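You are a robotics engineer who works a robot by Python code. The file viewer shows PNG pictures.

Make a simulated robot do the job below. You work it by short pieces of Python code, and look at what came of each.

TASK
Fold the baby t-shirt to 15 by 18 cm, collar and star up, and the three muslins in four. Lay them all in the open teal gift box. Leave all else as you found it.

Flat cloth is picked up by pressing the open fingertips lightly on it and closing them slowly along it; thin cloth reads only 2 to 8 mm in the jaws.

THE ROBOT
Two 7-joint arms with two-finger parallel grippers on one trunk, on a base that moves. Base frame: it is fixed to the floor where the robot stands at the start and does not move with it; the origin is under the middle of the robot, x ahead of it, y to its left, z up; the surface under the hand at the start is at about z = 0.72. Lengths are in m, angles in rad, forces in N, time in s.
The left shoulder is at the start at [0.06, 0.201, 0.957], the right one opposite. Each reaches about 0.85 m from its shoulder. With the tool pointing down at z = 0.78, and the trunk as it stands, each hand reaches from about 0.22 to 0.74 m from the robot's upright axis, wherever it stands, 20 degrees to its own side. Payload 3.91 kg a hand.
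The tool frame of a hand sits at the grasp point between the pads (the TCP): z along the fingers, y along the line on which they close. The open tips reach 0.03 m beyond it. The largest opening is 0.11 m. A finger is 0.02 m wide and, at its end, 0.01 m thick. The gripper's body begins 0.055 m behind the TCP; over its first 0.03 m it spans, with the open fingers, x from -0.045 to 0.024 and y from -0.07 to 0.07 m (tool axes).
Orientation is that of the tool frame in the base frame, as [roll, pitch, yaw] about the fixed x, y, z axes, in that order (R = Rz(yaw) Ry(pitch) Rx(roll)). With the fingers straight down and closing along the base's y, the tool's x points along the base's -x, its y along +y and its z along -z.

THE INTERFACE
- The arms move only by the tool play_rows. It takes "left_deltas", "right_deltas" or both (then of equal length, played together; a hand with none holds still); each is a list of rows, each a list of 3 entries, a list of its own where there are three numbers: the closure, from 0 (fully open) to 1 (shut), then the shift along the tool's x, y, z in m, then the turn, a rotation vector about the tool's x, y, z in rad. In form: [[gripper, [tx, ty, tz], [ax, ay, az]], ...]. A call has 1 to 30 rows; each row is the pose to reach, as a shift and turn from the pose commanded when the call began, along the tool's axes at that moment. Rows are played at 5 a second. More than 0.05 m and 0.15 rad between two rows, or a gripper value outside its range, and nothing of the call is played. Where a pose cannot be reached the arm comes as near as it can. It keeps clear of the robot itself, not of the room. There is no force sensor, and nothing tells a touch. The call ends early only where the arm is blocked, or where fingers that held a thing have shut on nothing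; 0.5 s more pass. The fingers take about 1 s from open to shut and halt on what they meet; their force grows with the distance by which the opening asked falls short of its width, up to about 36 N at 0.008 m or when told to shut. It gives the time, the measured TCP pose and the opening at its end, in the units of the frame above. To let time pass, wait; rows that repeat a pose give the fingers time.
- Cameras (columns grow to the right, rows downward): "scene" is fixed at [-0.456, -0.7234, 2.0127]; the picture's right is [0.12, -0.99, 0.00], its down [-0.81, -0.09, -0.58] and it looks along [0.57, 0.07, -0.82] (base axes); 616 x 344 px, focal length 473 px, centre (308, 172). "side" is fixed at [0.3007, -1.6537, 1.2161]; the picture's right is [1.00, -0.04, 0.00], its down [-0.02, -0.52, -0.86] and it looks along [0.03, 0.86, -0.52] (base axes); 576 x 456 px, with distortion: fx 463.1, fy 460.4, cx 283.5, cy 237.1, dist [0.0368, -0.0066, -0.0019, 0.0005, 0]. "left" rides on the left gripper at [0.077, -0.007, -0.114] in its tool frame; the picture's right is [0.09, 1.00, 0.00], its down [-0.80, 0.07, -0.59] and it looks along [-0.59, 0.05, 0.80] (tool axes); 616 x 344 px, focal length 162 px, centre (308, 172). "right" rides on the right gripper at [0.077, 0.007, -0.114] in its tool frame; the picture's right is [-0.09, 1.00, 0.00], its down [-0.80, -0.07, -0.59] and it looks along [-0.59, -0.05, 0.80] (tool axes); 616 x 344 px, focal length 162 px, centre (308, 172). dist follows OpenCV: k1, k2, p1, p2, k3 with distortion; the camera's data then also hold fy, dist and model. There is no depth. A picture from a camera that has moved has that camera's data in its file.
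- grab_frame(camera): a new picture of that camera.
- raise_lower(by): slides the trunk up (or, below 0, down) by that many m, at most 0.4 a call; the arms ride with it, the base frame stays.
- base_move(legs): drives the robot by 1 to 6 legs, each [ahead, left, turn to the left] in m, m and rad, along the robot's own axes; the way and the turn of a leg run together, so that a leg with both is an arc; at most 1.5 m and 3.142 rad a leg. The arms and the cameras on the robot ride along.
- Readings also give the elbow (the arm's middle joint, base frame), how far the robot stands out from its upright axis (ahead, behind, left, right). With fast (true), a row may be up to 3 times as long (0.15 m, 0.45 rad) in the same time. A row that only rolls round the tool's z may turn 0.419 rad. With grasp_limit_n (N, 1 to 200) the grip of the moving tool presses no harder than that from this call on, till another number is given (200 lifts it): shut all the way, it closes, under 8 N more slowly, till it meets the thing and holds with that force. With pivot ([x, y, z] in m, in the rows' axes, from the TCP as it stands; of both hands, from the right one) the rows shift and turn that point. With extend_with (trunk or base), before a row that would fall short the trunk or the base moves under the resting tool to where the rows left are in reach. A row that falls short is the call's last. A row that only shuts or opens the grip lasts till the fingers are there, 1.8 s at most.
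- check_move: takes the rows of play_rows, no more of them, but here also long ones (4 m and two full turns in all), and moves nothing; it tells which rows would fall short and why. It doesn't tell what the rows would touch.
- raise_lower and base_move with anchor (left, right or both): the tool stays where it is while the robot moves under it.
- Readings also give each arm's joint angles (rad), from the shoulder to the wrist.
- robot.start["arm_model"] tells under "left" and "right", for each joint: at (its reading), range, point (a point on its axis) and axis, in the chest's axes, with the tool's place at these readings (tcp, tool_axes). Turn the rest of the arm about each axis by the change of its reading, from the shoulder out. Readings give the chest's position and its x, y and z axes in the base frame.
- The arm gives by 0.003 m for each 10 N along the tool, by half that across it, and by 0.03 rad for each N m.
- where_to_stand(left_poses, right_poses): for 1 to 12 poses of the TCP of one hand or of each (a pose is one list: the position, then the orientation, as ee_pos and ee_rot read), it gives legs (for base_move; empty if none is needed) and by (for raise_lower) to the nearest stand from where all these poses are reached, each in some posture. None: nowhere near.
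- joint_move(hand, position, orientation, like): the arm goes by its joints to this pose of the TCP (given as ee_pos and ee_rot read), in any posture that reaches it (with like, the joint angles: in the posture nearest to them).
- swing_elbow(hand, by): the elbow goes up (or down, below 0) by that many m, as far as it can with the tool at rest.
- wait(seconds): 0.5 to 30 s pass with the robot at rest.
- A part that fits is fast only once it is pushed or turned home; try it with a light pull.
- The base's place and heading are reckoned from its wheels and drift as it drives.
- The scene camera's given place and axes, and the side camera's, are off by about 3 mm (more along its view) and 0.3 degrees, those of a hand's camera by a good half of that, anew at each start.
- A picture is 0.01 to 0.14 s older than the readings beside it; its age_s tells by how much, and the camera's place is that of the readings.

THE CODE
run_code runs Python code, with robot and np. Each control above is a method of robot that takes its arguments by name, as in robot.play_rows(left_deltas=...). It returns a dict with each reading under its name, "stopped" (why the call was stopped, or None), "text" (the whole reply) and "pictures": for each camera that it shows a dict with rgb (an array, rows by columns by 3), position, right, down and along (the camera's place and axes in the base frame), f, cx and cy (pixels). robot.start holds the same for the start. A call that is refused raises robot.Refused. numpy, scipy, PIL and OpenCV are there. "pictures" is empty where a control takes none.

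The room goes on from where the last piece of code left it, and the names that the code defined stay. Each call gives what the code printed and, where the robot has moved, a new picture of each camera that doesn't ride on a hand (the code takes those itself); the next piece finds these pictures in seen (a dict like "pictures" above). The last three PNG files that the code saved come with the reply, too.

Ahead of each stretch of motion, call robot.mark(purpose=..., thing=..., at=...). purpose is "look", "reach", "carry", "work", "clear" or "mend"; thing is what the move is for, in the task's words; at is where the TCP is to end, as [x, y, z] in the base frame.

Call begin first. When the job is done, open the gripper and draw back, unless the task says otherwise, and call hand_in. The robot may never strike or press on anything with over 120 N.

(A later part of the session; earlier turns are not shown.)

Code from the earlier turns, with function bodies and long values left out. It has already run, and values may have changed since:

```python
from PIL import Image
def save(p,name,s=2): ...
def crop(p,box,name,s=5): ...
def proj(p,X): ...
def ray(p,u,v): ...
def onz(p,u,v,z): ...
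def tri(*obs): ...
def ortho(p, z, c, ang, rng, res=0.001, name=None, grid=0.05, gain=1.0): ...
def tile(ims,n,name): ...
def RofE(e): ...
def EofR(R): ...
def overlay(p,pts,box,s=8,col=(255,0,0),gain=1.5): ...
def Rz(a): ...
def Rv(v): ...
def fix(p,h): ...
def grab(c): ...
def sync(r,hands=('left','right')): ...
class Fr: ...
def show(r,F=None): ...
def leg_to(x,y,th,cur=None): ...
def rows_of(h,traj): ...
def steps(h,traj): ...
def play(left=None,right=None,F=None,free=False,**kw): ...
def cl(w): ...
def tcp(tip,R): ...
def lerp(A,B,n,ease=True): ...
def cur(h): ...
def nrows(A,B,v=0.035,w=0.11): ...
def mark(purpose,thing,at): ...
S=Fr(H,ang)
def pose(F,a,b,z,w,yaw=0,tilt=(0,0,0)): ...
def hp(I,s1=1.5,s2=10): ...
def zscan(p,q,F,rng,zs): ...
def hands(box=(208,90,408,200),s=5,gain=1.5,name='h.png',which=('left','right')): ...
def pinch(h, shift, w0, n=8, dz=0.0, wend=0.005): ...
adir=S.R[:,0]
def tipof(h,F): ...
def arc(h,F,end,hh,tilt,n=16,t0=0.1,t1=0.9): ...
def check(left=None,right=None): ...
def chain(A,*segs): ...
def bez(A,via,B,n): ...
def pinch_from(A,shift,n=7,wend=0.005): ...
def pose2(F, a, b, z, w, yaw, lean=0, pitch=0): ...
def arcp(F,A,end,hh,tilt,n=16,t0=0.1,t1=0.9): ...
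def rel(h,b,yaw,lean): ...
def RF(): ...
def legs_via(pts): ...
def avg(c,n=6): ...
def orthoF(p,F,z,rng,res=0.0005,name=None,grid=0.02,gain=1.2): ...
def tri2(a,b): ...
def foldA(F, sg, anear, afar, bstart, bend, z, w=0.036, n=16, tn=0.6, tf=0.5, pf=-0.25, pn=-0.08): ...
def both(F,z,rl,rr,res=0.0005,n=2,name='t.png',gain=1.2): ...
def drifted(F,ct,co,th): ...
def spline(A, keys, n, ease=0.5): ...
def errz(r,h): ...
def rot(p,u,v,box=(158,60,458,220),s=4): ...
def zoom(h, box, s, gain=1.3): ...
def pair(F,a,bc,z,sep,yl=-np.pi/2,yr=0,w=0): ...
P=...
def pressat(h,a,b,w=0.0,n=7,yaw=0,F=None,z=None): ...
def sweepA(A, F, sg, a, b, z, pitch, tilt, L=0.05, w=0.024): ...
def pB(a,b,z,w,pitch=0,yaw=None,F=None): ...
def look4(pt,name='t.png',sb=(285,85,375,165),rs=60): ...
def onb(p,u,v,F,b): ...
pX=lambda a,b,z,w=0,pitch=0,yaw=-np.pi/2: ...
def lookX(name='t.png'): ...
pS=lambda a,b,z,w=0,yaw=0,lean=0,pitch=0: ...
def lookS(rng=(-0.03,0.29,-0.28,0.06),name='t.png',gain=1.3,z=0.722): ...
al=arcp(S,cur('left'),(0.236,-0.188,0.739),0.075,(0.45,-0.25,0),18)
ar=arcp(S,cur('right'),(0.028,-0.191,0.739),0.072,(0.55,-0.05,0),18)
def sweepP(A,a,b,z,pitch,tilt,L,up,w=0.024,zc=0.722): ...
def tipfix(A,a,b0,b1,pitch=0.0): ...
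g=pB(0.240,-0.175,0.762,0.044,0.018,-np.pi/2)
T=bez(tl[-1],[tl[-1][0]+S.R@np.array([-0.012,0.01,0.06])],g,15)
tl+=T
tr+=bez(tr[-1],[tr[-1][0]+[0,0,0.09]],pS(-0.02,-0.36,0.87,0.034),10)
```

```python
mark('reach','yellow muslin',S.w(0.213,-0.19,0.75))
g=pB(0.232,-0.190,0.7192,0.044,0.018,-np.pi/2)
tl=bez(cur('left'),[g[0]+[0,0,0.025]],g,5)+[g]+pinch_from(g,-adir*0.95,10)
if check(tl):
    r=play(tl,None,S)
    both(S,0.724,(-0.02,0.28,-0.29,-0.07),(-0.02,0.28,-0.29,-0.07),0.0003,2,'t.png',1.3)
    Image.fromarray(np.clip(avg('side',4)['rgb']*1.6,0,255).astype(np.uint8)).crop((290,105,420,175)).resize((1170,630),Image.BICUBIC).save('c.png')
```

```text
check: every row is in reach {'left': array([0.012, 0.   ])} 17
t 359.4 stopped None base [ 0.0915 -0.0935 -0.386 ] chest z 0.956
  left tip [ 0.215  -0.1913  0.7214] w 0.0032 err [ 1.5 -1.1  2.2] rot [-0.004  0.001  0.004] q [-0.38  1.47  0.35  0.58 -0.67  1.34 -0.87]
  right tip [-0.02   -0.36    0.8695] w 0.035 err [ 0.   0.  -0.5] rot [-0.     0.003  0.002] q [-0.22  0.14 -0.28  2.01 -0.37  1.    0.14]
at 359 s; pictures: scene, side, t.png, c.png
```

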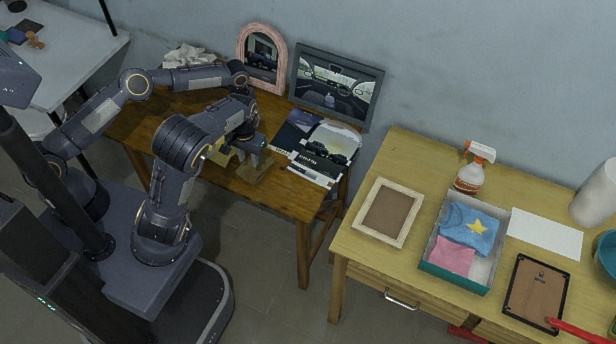

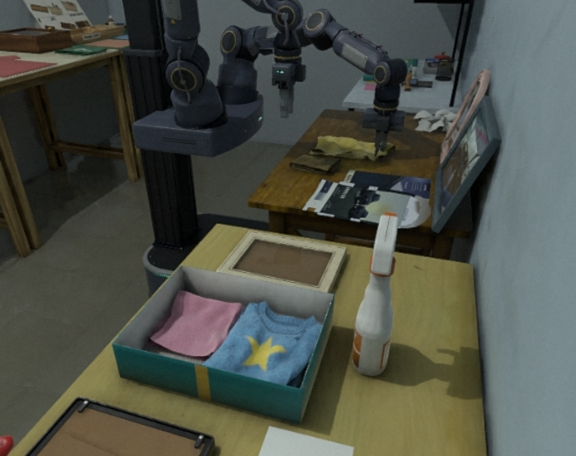

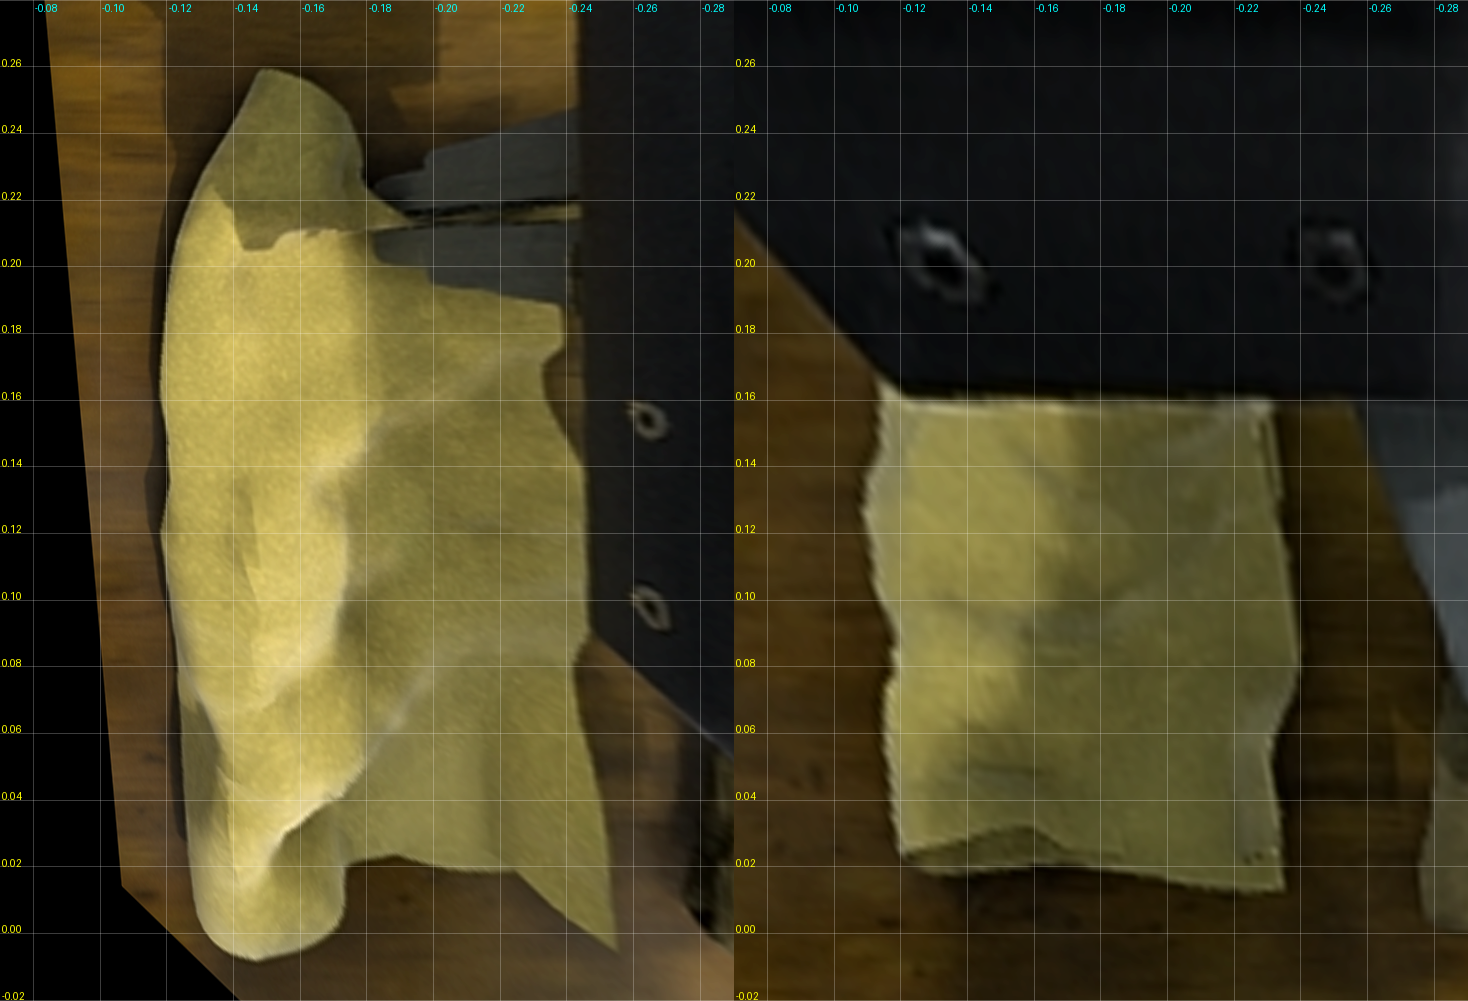

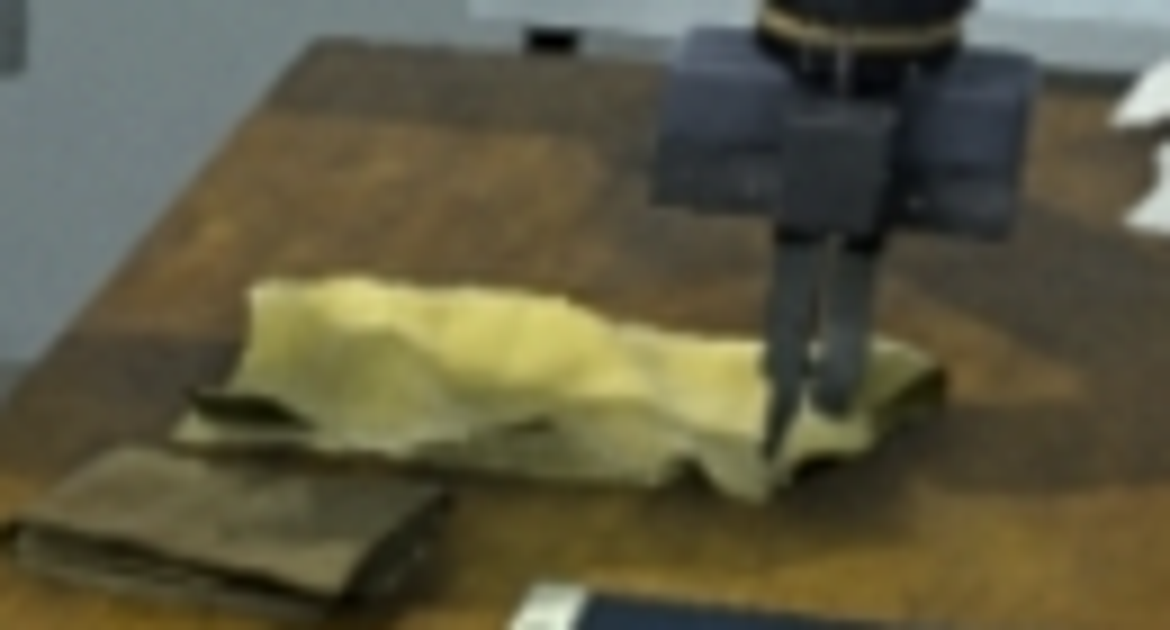

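```python
al=arcp(S,cur('left'),(0.056,-0.190,0.741),0.066,np.array([0,-0.55,0]),16)
if check(al):
    mark('work','yellow muslin',al[-1][0])
    r=play(al[:6],None,S)
    look4(S.w(0.17,-0.19,0.76))
```

```text
check: every row is in reach {'left': array([0.019, 0.053])} 16
t 361.1 stopped None base [ 0.0915 -0.0935 -0.386 ] chest z 0.956
  left tip [ 0.1677 -0.1903  0.7842] w 0.003 err [-0.  -0.4  0.1] rot [0.004 0.001 0.002] q [-0.44  1.14  0.3   1.11 -0.74  1.11 -0.61]
  right tip [-0.0199 -0.36    0.8695] w 0.035 err [ 0.1  0.1 -0.5] rot [-0.     0.003  0.002] q [-0.22  0.14 -0.28  2.01 -0.37  1.    0.14]
at 361 s; pictures: scene, side, t.png
```

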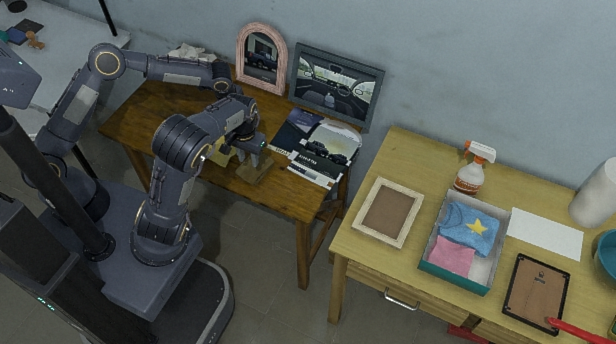

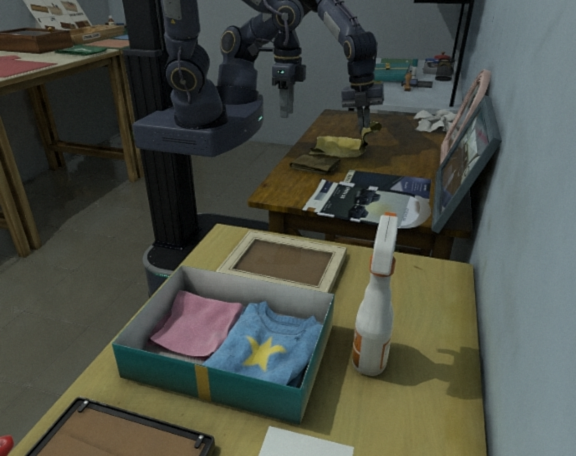

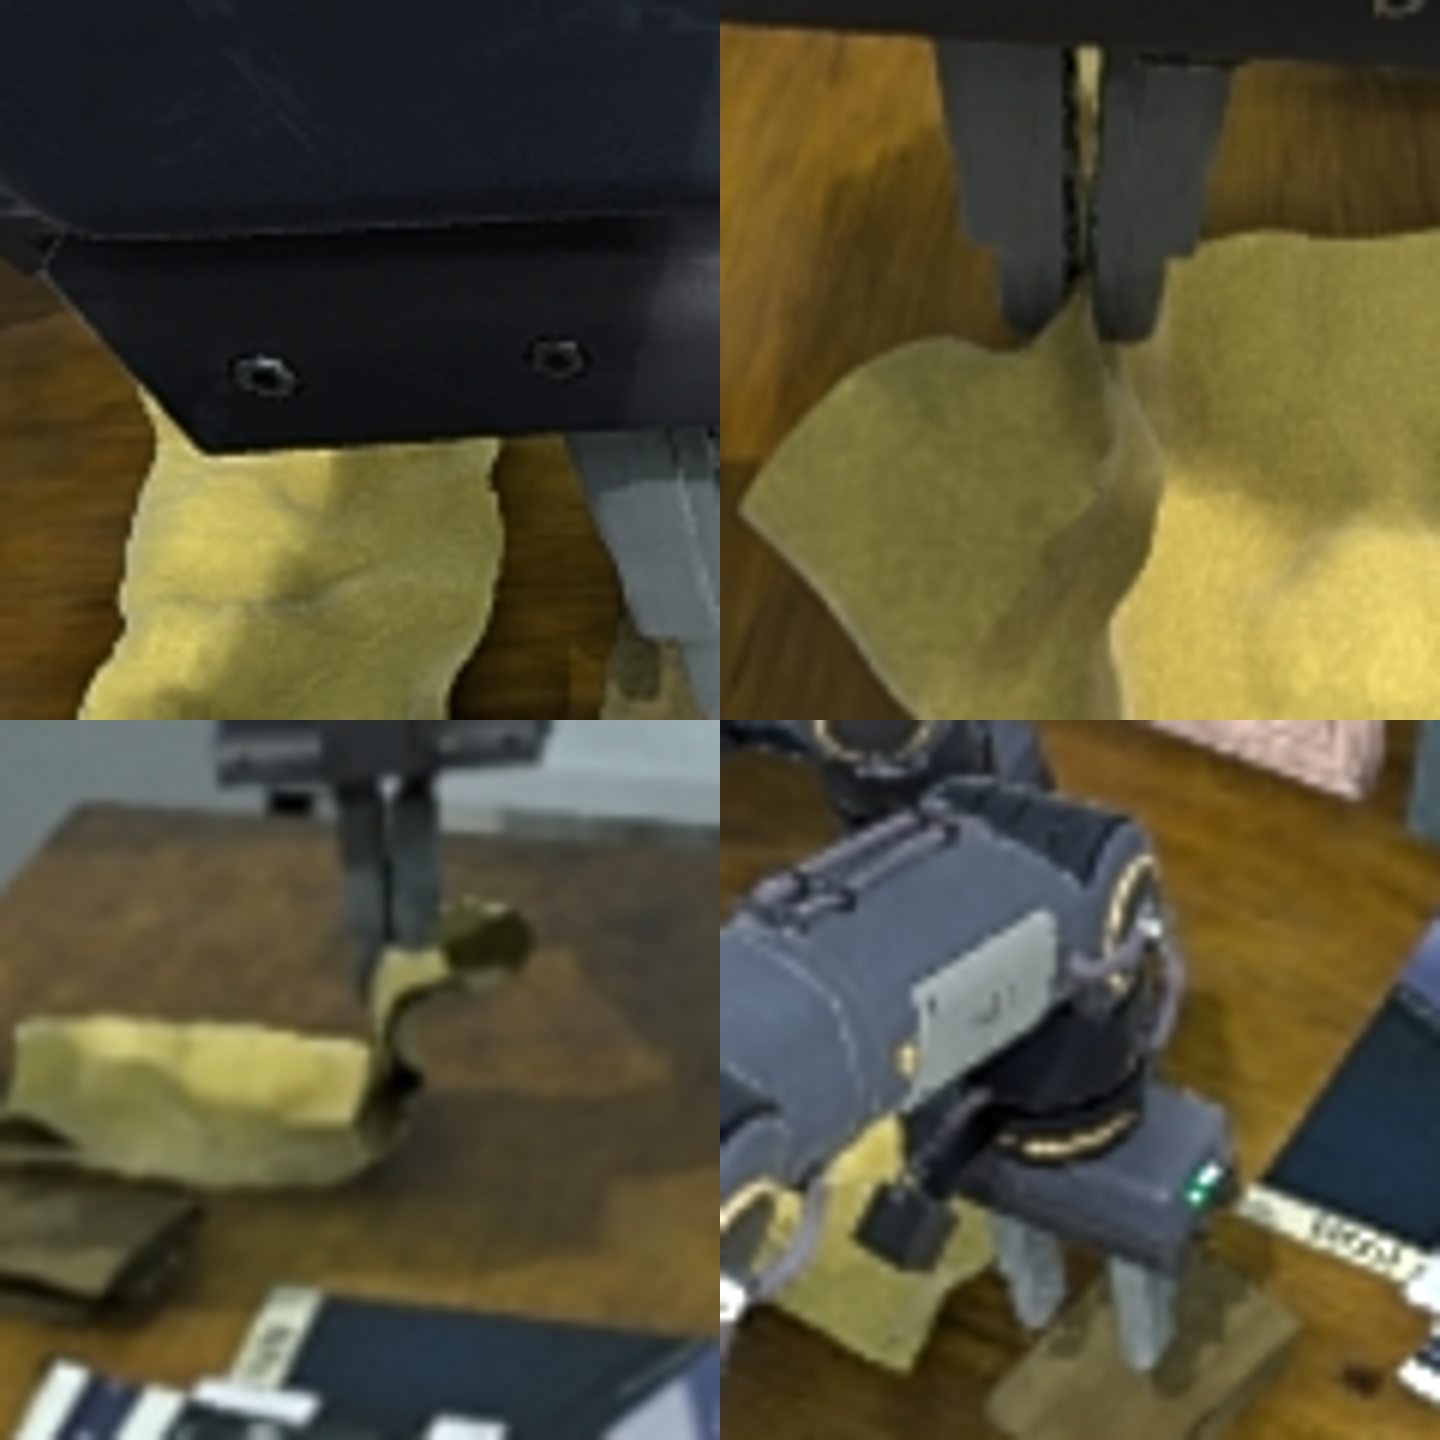

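```python
r=play(al[6:],None,S)
both(S,0.724,(-0.04,0.18,-0.29,-0.07),(-0.04,0.18,-0.29,-0.07),0.0003,2,'t.png',1.3)
Image.fromarray(np.clip(avg('side',4)['rgb']*1.6,0,255).astype(np.uint8)).crop((280,105,390,175)).resize((1100,700),Image.BICUBIC).save('c.png')
```

```text
t 363.8 stopped None base [ 0.0915 -0.0935 -0.386 ] chest z 0.956
  left tip [ 0.0562 -0.191   0.7408] w 0.003 err [ 0.3 -1.  -0.2] rot [ 0.003  0.003 -0.   ] q [-0.84  1.01 -0.04  1.81 -1.31  0.6   0.37]
  right tip [-0.0202 -0.3604  0.8695] w 0.035 err [-0.1 -0.3 -0.5] rot [-0.     0.003  0.002] q [-0.22  0.14 -0.28  2.01 -0.37  1.    0.14]
at 364 s; pictures: scene, side, t.png, c.png
```

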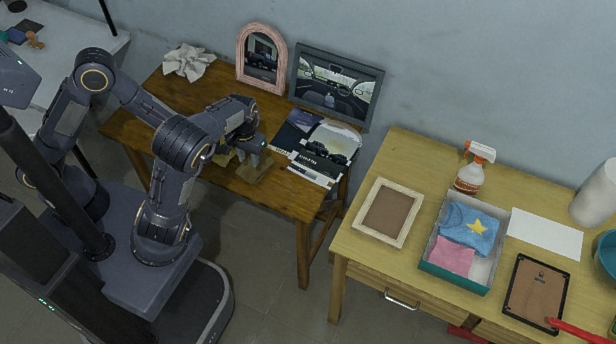

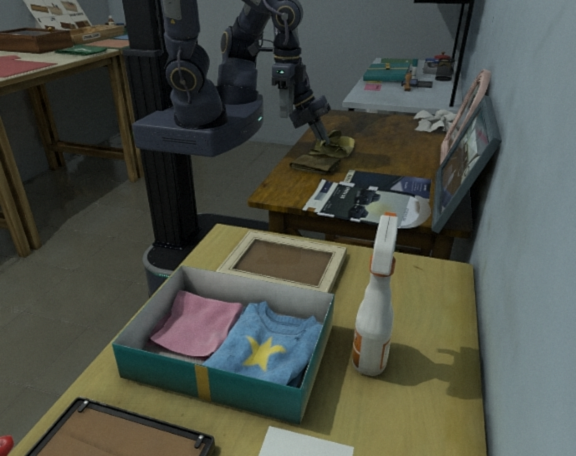

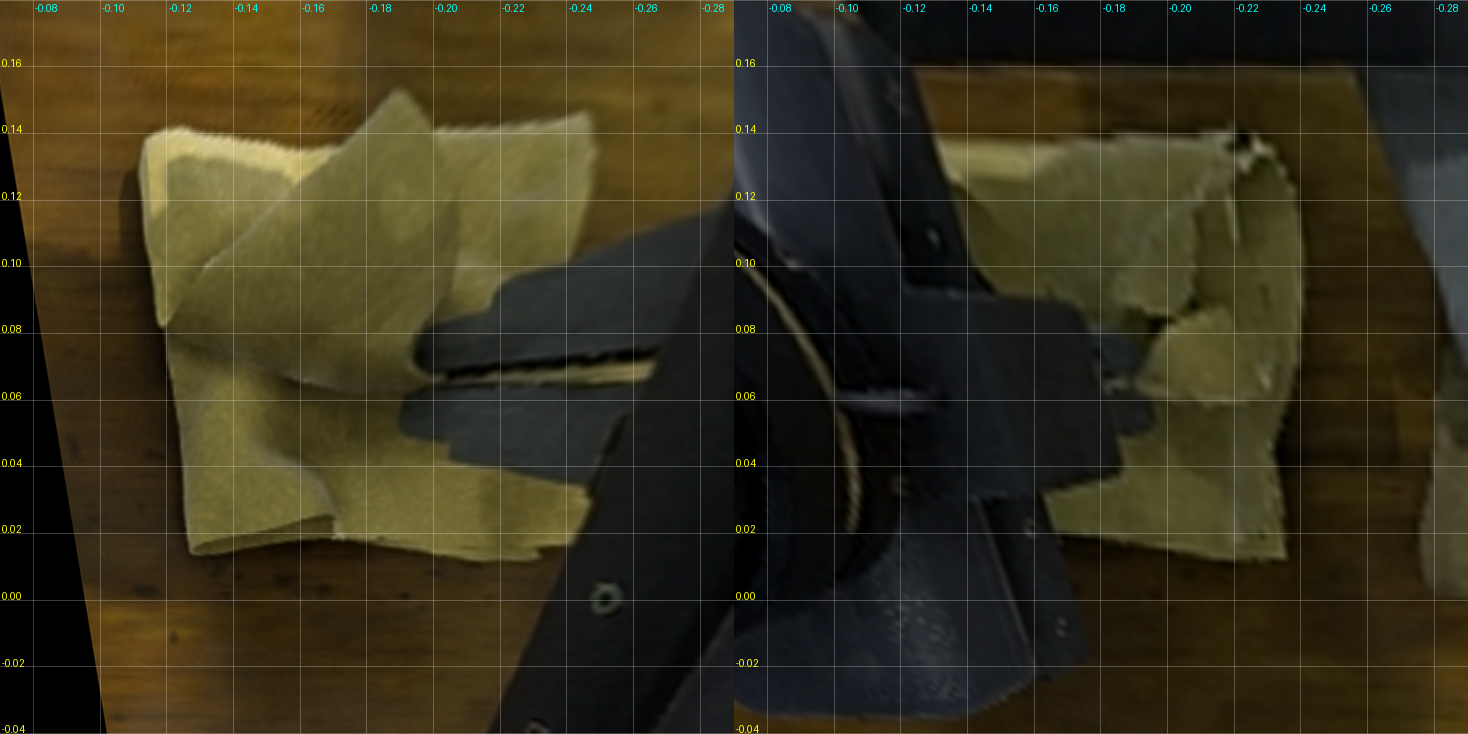

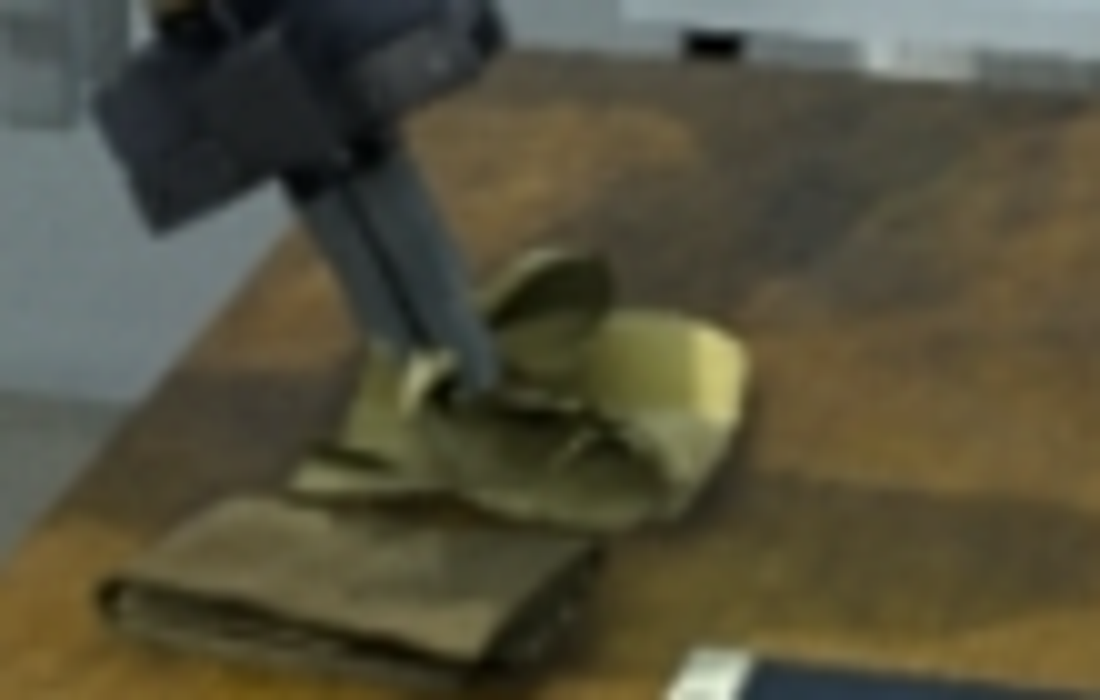

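```python
y=-np.pi/2; b=-0.188
tl=chain(cur('left'),(pB(0.051,b,0.738,0.0,-0.55,y),2),(pB(0.052,b,0.738,0.014,-0.44,y),2,False),(pB(0.050,b,0.735,0.026,-0.24,y),2,False),(pB(0.032,b,0.731,0.026,-0.03,y),3,False),(pB(0.016,b,0.729,0.026,0.0,y),2,False),(pB(0.016,b,0.7213,0.026,0.0,y),2))
tl+=[tl[-1]]*2
tl+=chain(tl[-1],(pB(0.016,b,0.75,0.026,0,y),2),(pB(0.07,-0.16,0.80,0.04,0,y),4))
if check(tl):
    mark('work','yellow muslin',S.w(0.016,b,0.752))
    r=play(tl,None,S)
    both(S,0.724,(-0.04,0.18,-0.29,-0.07),(-0.04,0.18,-0.29,-0.07),0.0003,2,'t.png',1.3)
    Image.fromarray(np.clip(avg('side',4)['rgb']*1.6,0,255).astype(np.uint8)).crop((280,105,390,175)).resize((1100,700),Image.BICUBIC).save('c.png')
```

```text
check: every row is in reach {'left': array([0.024, 0.1  ])} 21
t 368.6 stopped None base [ 0.0915 -0.0935 -0.386 ] chest z 0.956
  left tip [ 0.0701 -0.1609  0.8   ] w 0.04 err [ 0.  -0.8 -0. ] rot [-0.002 -0.001 -0.   ] q [-0.38  0.96  0.38  1.45 -0.67  1.11 -0.52]
  right tip [-0.0203 -0.3602  0.8697] w 0.035 err [-0.2 -0.2 -0.3] rot [-0.     0.003  0.002] q [-0.22  0.14 -0.28  2.01 -0.37  1.    0.14]
at 369 s; pictures: scene, side, t.png, c.png
```

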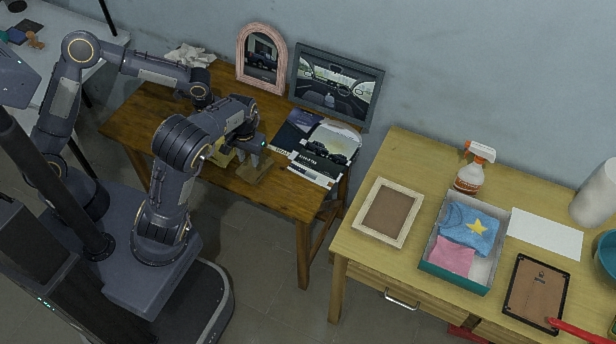

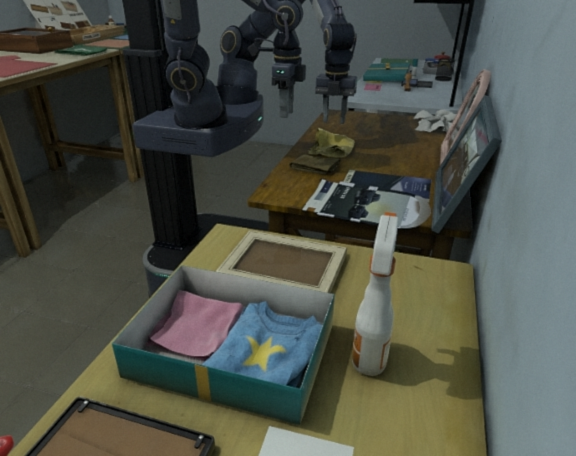

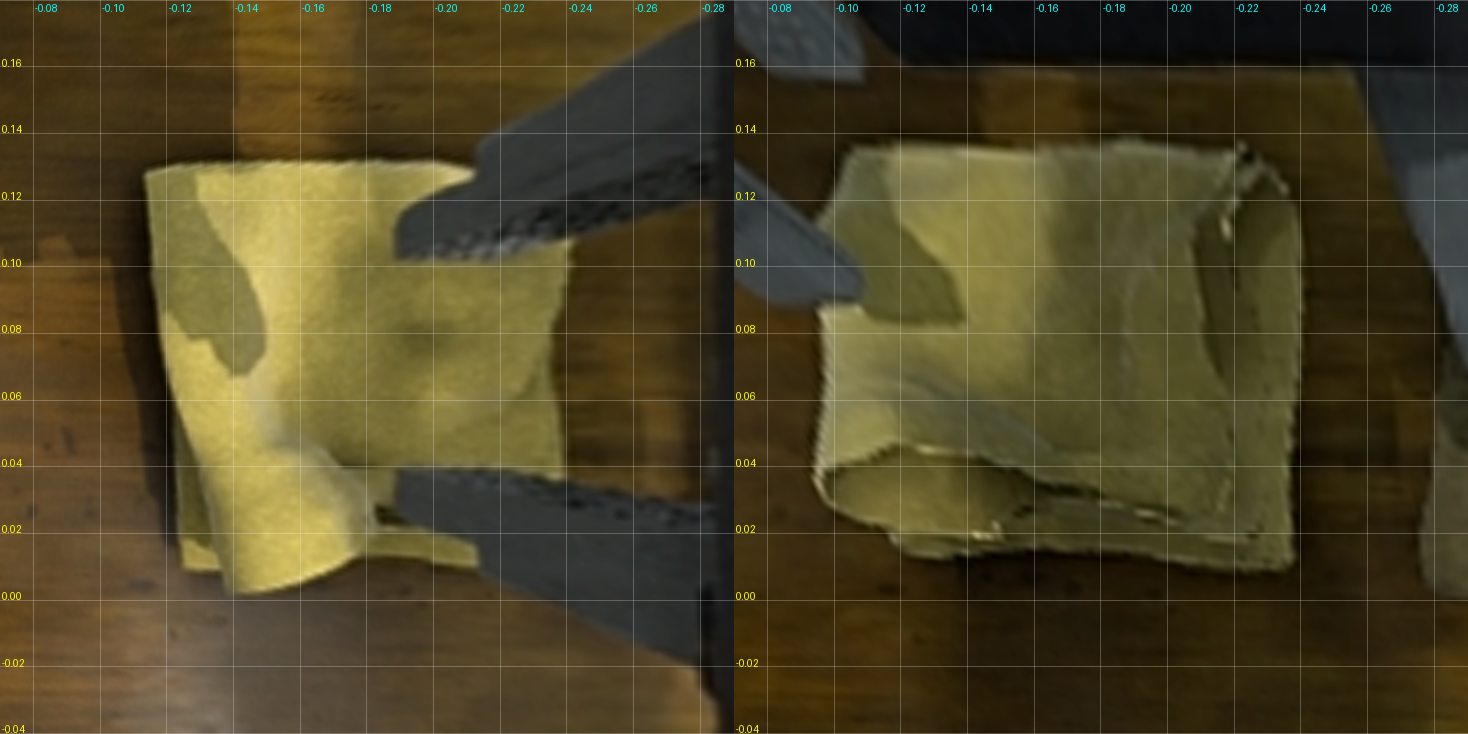

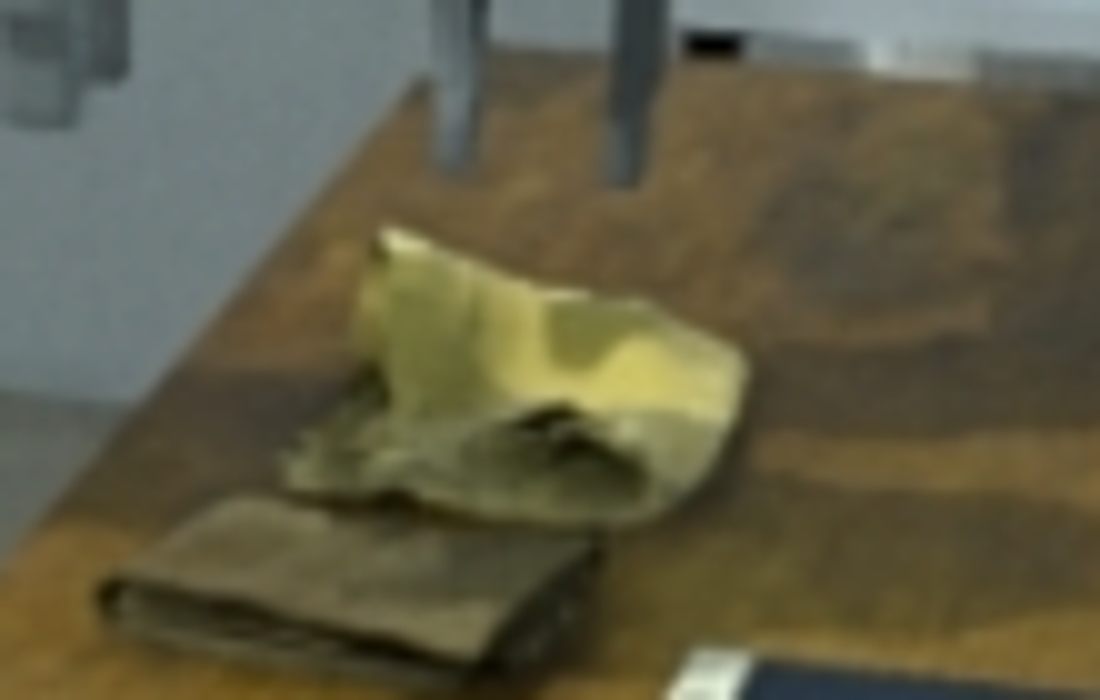

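```python
mark('work','yellow muslin',S.w(0.062,-0.133,0.752))
A=cur('left'); w=0.056
g=pB(0.062,-0.133,0.772,w,0,y); d=pB(0.062,-0.133,0.7208,w,0,y)
L=lerp(A,g,4)+lerp(g,d,5)+[d]*3
g2=pB(0.087,-0.215,0.755,w,0,y); d2=pB(0.087,-0.215,0.7208,w,0,y)
L+=bez(d,[d[0]+[0,0,0.06],g2[0]+[0,0,0.02]],g2,7)+lerp(g2,d2,3)+[d2]*2
L+=bez(d2,[d2[0]+[0,0,0.07]],pB(0.09,-0.15,0.82,0.034,0,y),6)
if check(L):
    r=play(L,None,S)
    both(S,0.724,(-0.04,0.18,-0.29,-0.07),(-0.04,0.18,-0.29,-0.07),0.0003,2,'t.png',1.3)
    Image.fromarray(np.clip(avg('side',4)['rgb']*1.6,0,255).astype(np.uint8)).crop((280,105,390,175)).resize((1100,700),Image.BICUBIC).save('c.png')
```

```text
check: every row is in reach {'left': array([0.025, 0.   ])} 30
t 374.9 stopped None base [ 0.0915 -0.0935 -0.386 ] chest z 0.957
  left tip [ 0.0897 -0.1508  0.8202] w 0.034 err [-0.4 -0.7  0.2] rot [-0.004 -0.002 -0.   ] q [-0.36  0.94  0.39  1.39 -0.65  1.17 -0.58]
  right tip [-0.0203 -0.3601  0.8697] w 0.035 err [-0.2 -0.1 -0.3] rot [-0.     0.003  0.002] q [-0.22  0.14 -0.28  2.01 -0.37  1.    0.14]
at 375 s; pictures: scene, side, t.png, c.png
```

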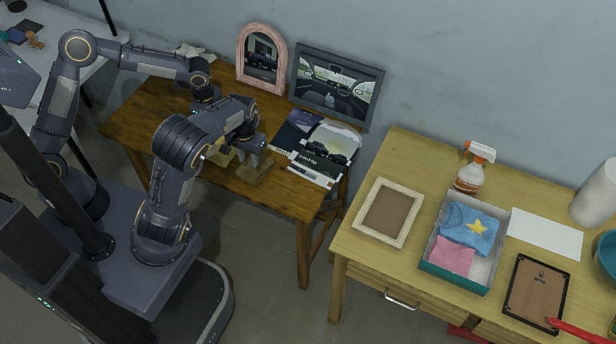

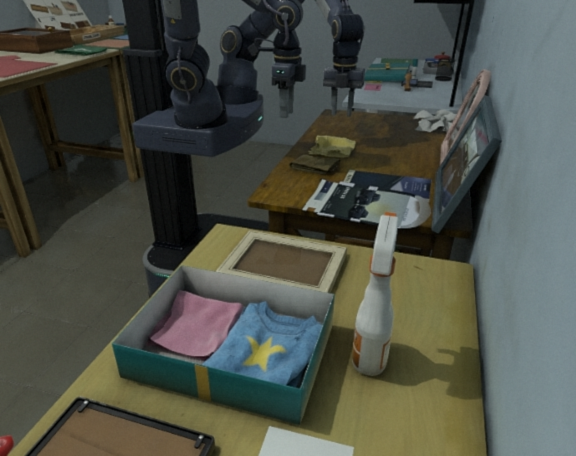

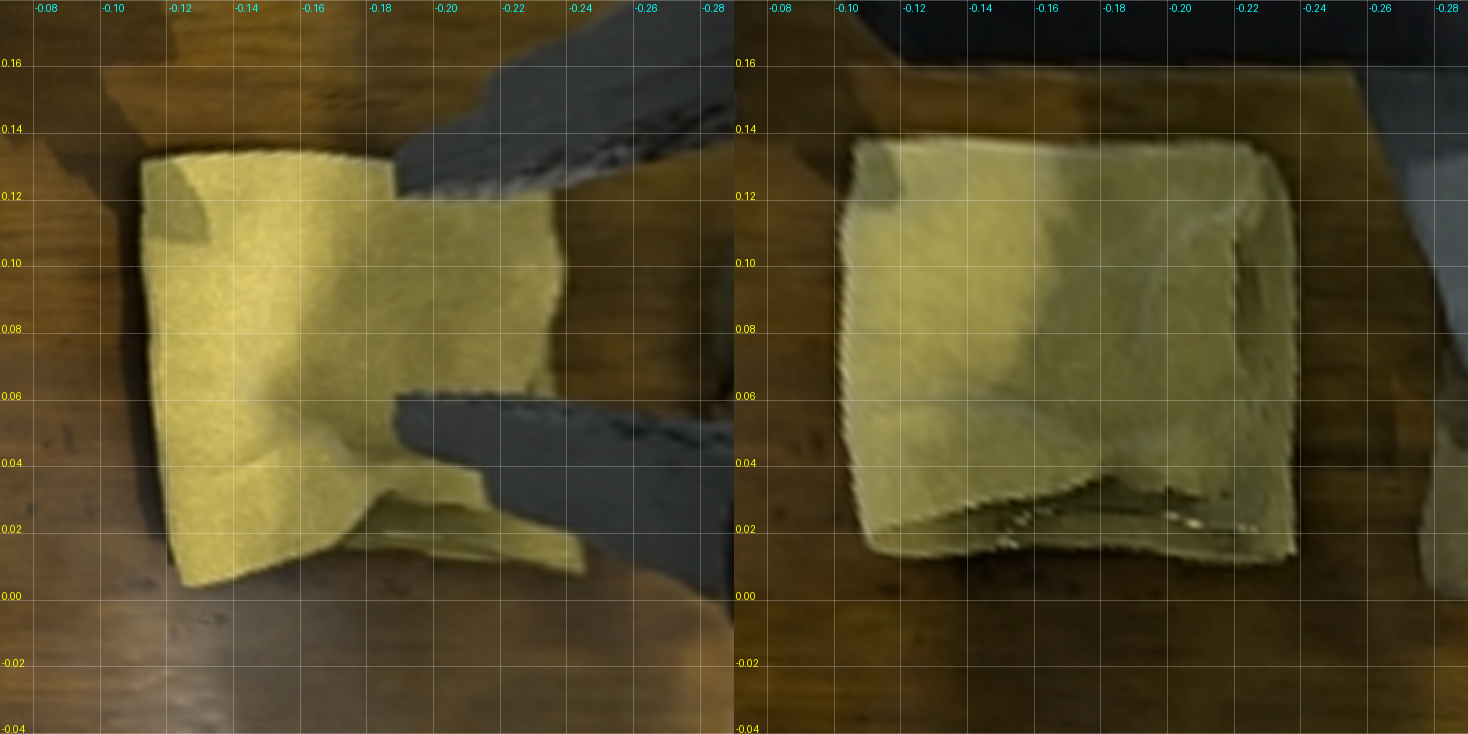

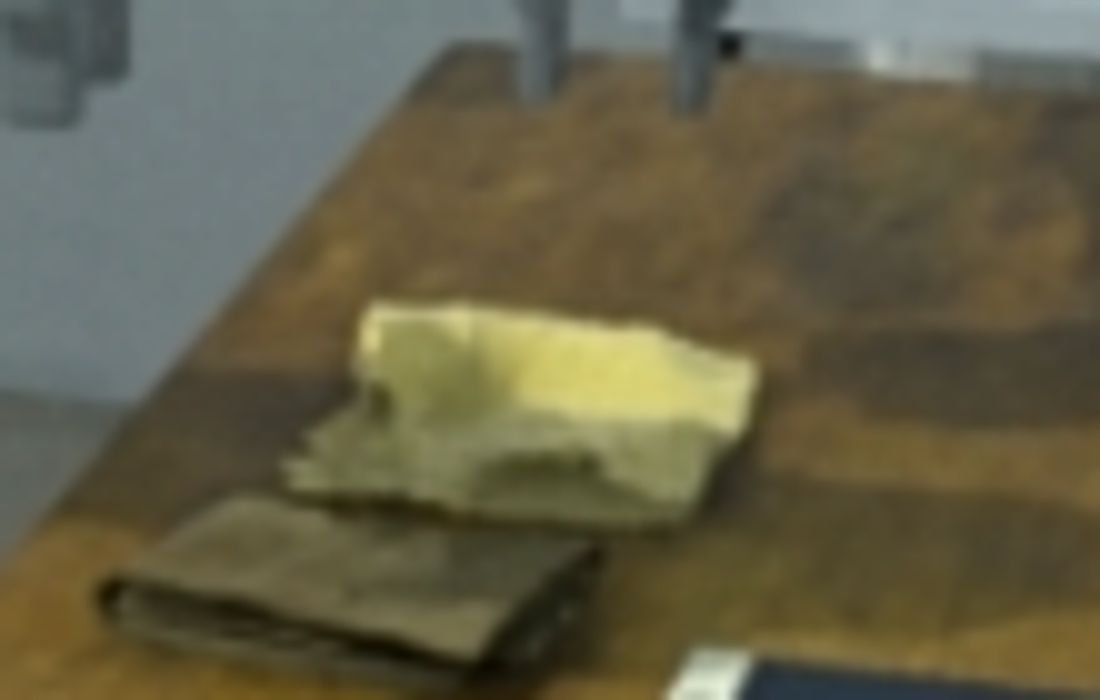

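```python
mark('mend','brochure',S.w(0.123,-0.503,0.752))
B=cur('right')
g=pS(0.099,-0.505,0.75,0.0,-0.2)
R=bez(B,[g[0]+[0,0,0.08]],g,9)
if check(None,R):
    r=play(None,R,S)
    P['right']=avg('right',3); orthoF(P['right'],S,0.722,(0.02,0.22,-0.62,-0.38),0.0003,'t.png',0.02,1.3)
```

```text
check: every row is in reach {'right': array([0.037, 0.028])} 9
t 377.2 stopped None base [ 0.0915 -0.0935 -0.386 ] chest z 0.957
  left tip [ 0.09   -0.1509  0.8203] w 0.034 err [-0.  -0.9  0.3] rot [-0.002 -0.001 -0.   ] q [-0.36  0.94  0.39  1.39 -0.65  1.17 -0.58]
  right tip [ 0.0992 -0.5051  0.7489] w 0.0 err [ 0.2 -0.1 -1.1] rot [-0.001 -0.001 -0.001] q [ 0.19  0.67 -0.34  1.5  -0.14  0.85 -0.17]
at 377 s; pictures: scene, side, t.png
```

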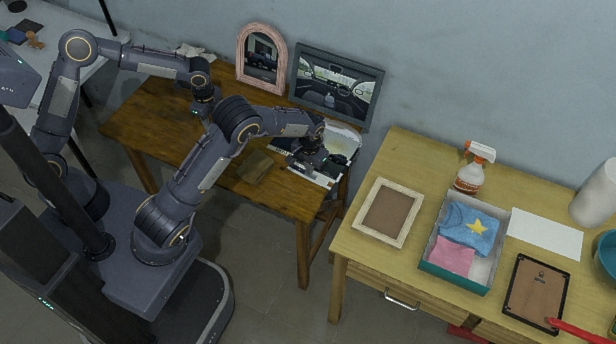

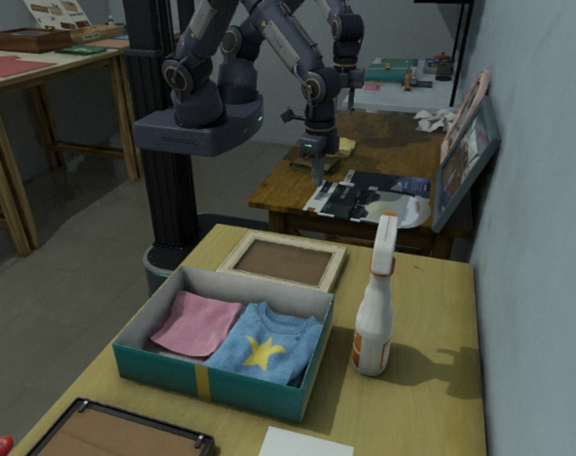

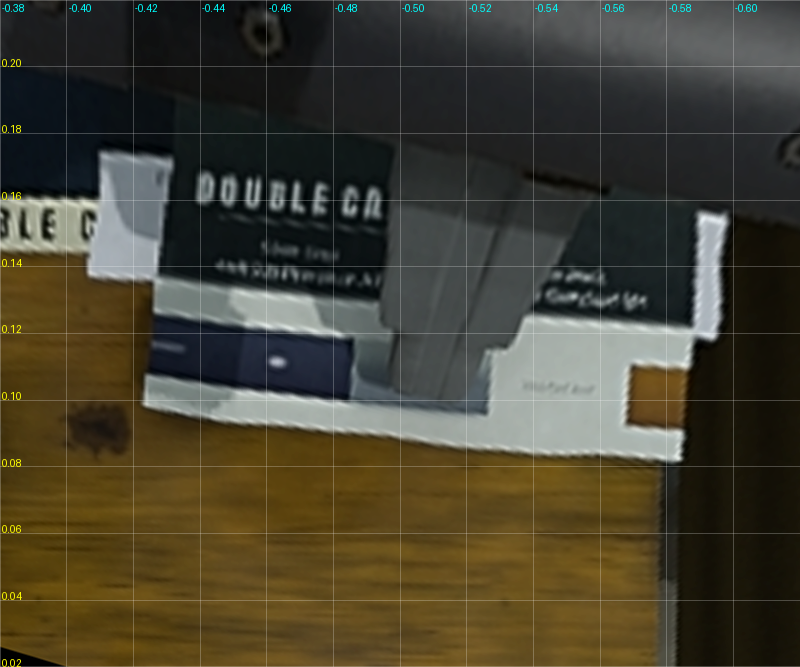

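```python
B=cur('right')
R=chain(B,(pS(0.101,-0.505,0.7205,0,-0.2),4),(pS(0.101,-0.505,0.7205,0,-0.2),1),(pS(0.122,-0.5045,0.7205,0,-0.2),5),(pS(0.122,-0.5045,0.7205,0,-0.2),1),(pS(0.12,-0.50,0.77,0.01,-0.2),3))
if check(None,R):
    r=play(None,R,S)
    P['right']=avg('right',3); orthoF(P['right'],S,0.722,(0.02,0.22,-0.62,-0.38),0.0003,'t.png',0.02,1.3)
    ps=avg('side',6)
    i1=Image.fromarray(np.clip(ps['rgb']*1.5,0,255).astype(np.uint8)).crop((285,160,445,240)).resize((1120,560),Image.BICUBIC)
    i2=Image.fromarray(np.clip(P['side_y']['rgb']*1.5,0,255).astype(np.uint8)).crop((285,160,445,240)).resize((1120,560),Image.BICUBIC)
    tile([i1,i2],1,'c.png')
    pc=avg('scene',10)
    tile([orthoF(pc,S,0.722,(0.26,0.54,0.07,0.35),1/2800,gain=1.1),Image.fromarray(np.clip(avg('side',10)['rgb']*1.5,0,255).astype(np.uint8)).crop((405,98,465,143)).resize((900,675),Image.BICUBIC)],2,'w.png')
```

```text
check: every row is in reach {'right': array([0.021, 0.   ])} 14
t 380.3 stopped None base [ 0.0915 -0.0935 -0.386 ] chest z 0.957
  left tip [ 0.09   -0.1509  0.8203] w 0.034 err [-0.  -0.9  0.3] rot [-0.002 -0.001 -0.   ] q [-0.36  0.94  0.39  1.39 -0.65  1.17 -0.58]
  right tip [ 0.1198 -0.5     0.7691] w 0.0095 err [-0.2 -0.1 -0.9] rot [ 0.001 -0.001 -0.001] q [ 0.17  0.68 -0.34  1.41 -0.14  0.93 -0.15]
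at 380 s; pictures: scene, side, t.png, c.png, w.png
```

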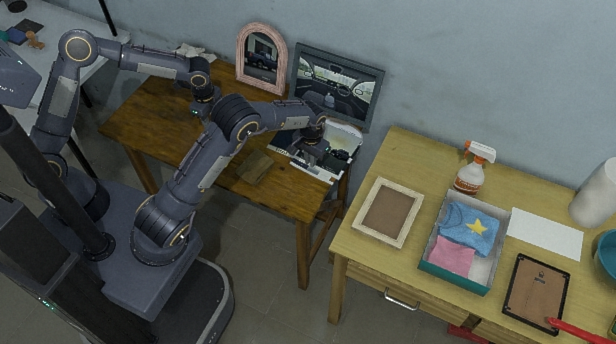

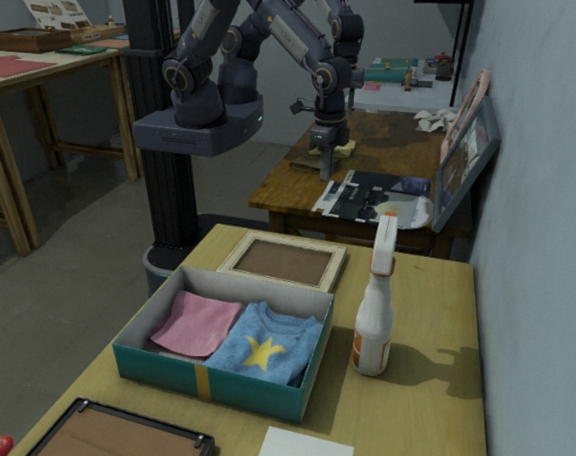

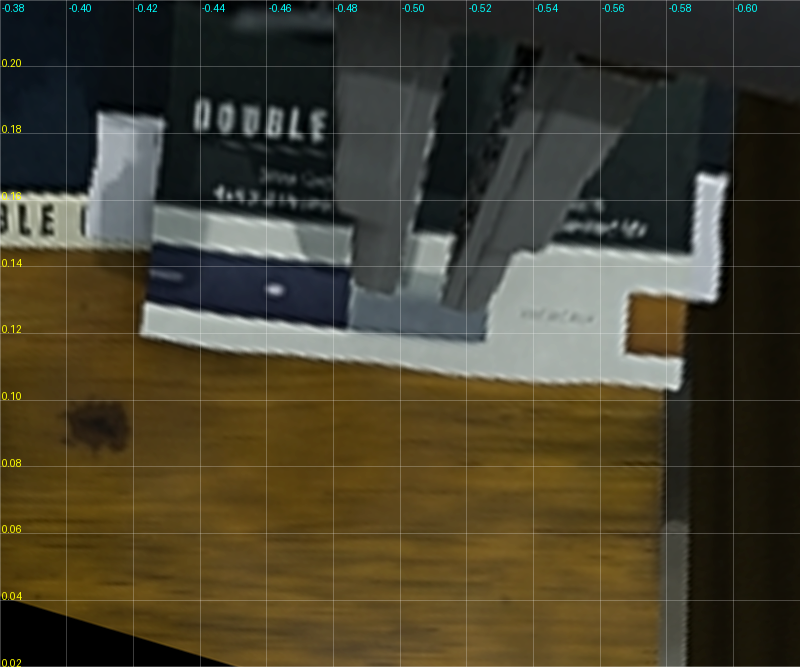

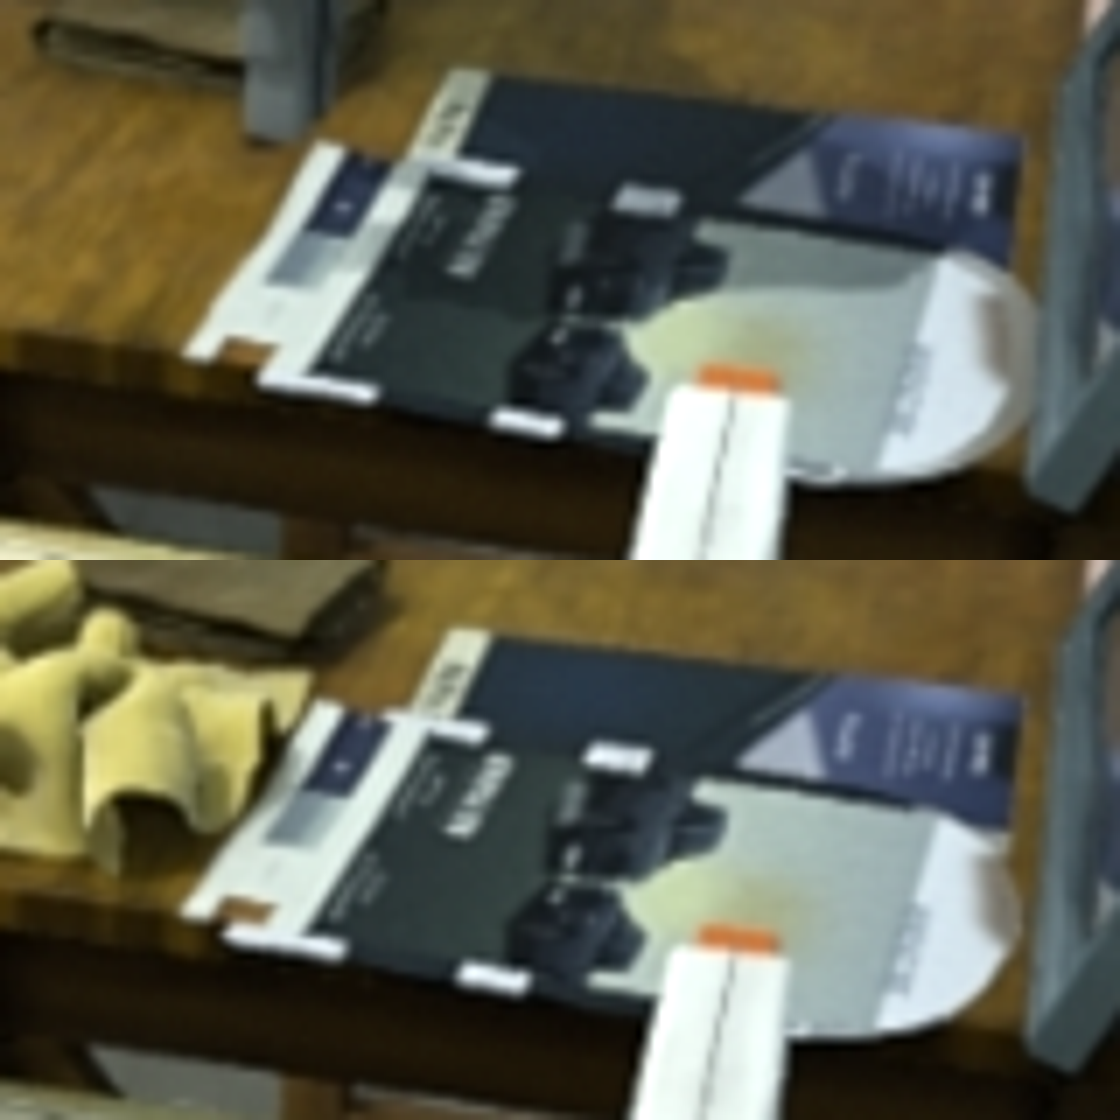

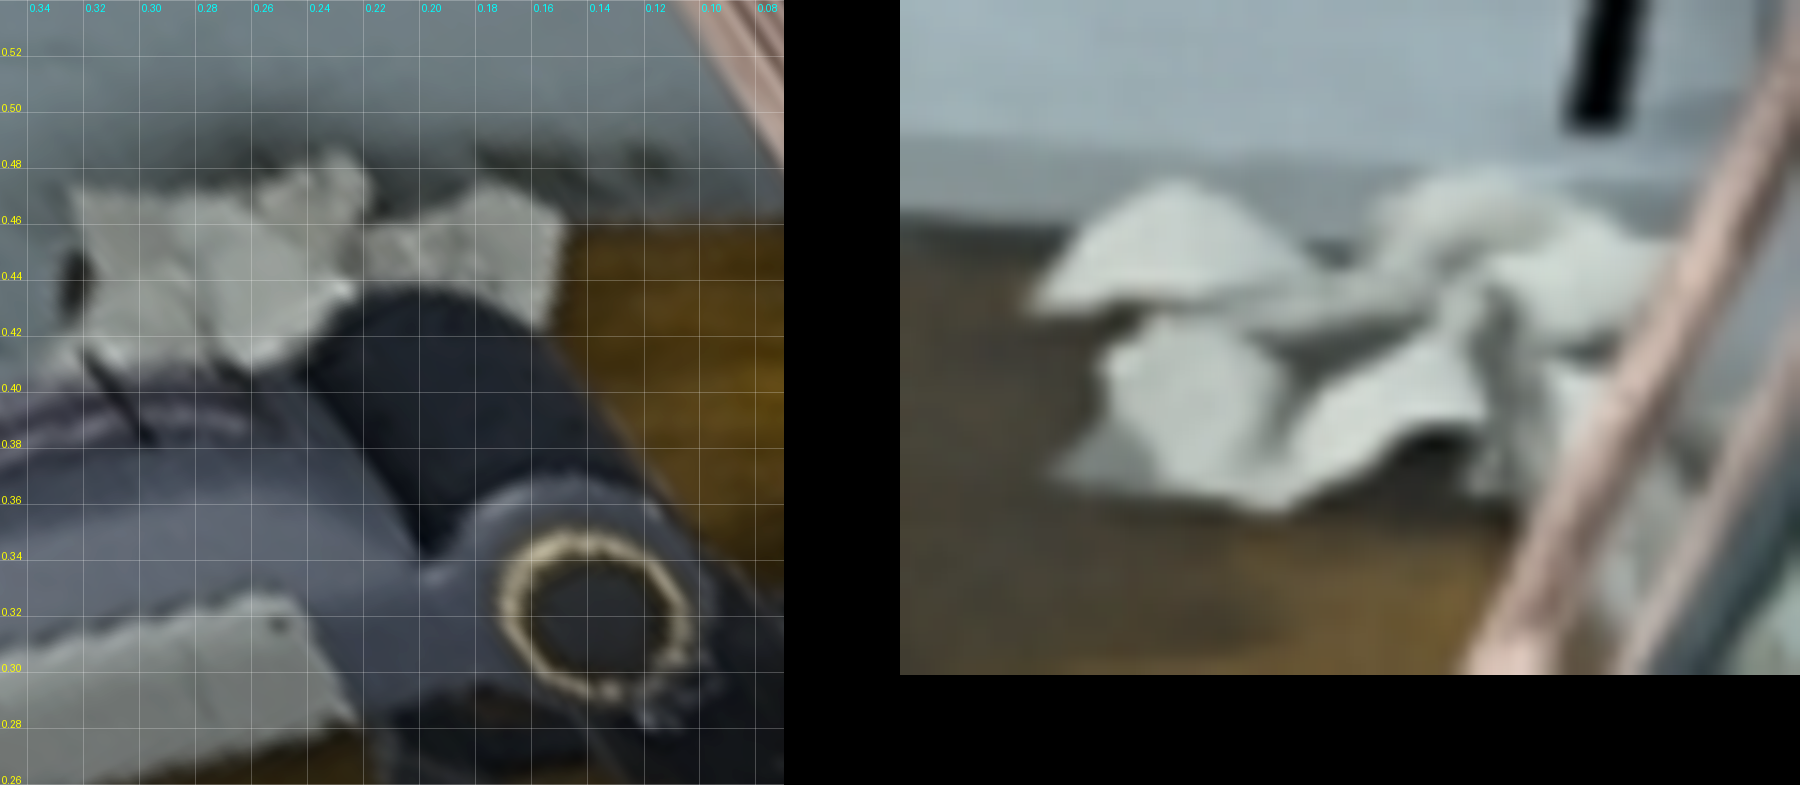

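```python
pc=P['scene_y']
for nm,(u,v,z) in {'white leg foot':(104,194,0),'white corner':(52,110,0.76),'brown leg foot':(166,224,0),'brown FL corner':(98,131,0.7195),'brown BL':(172,55,0.7195),'bin':(50,158,0),'brown right leg foot':(303,288,0)}.items():
    print(nm,np.round(S.l(onz(pc,u,v,z)),3))
orthoF(pc,S,0.722,(0.26,0.54,0.07,0.35),1/3200,'w2.png',gain=1.1)
```

```text
white leg foot [-0.02   0.642  0.   ]
white corner [-0.079  0.48   0.76 ]
brown leg foot [-0.008  0.259  0.   ]
brown FL corner [-0.056  0.304  0.72 ]
brown BL [0.392 0.322 0.72 ]
bin [0.016 1.053 0.   ]
brown right leg foot [ 0.025 -0.48   0.   ]
at 380 s; pictures: w2.png
```

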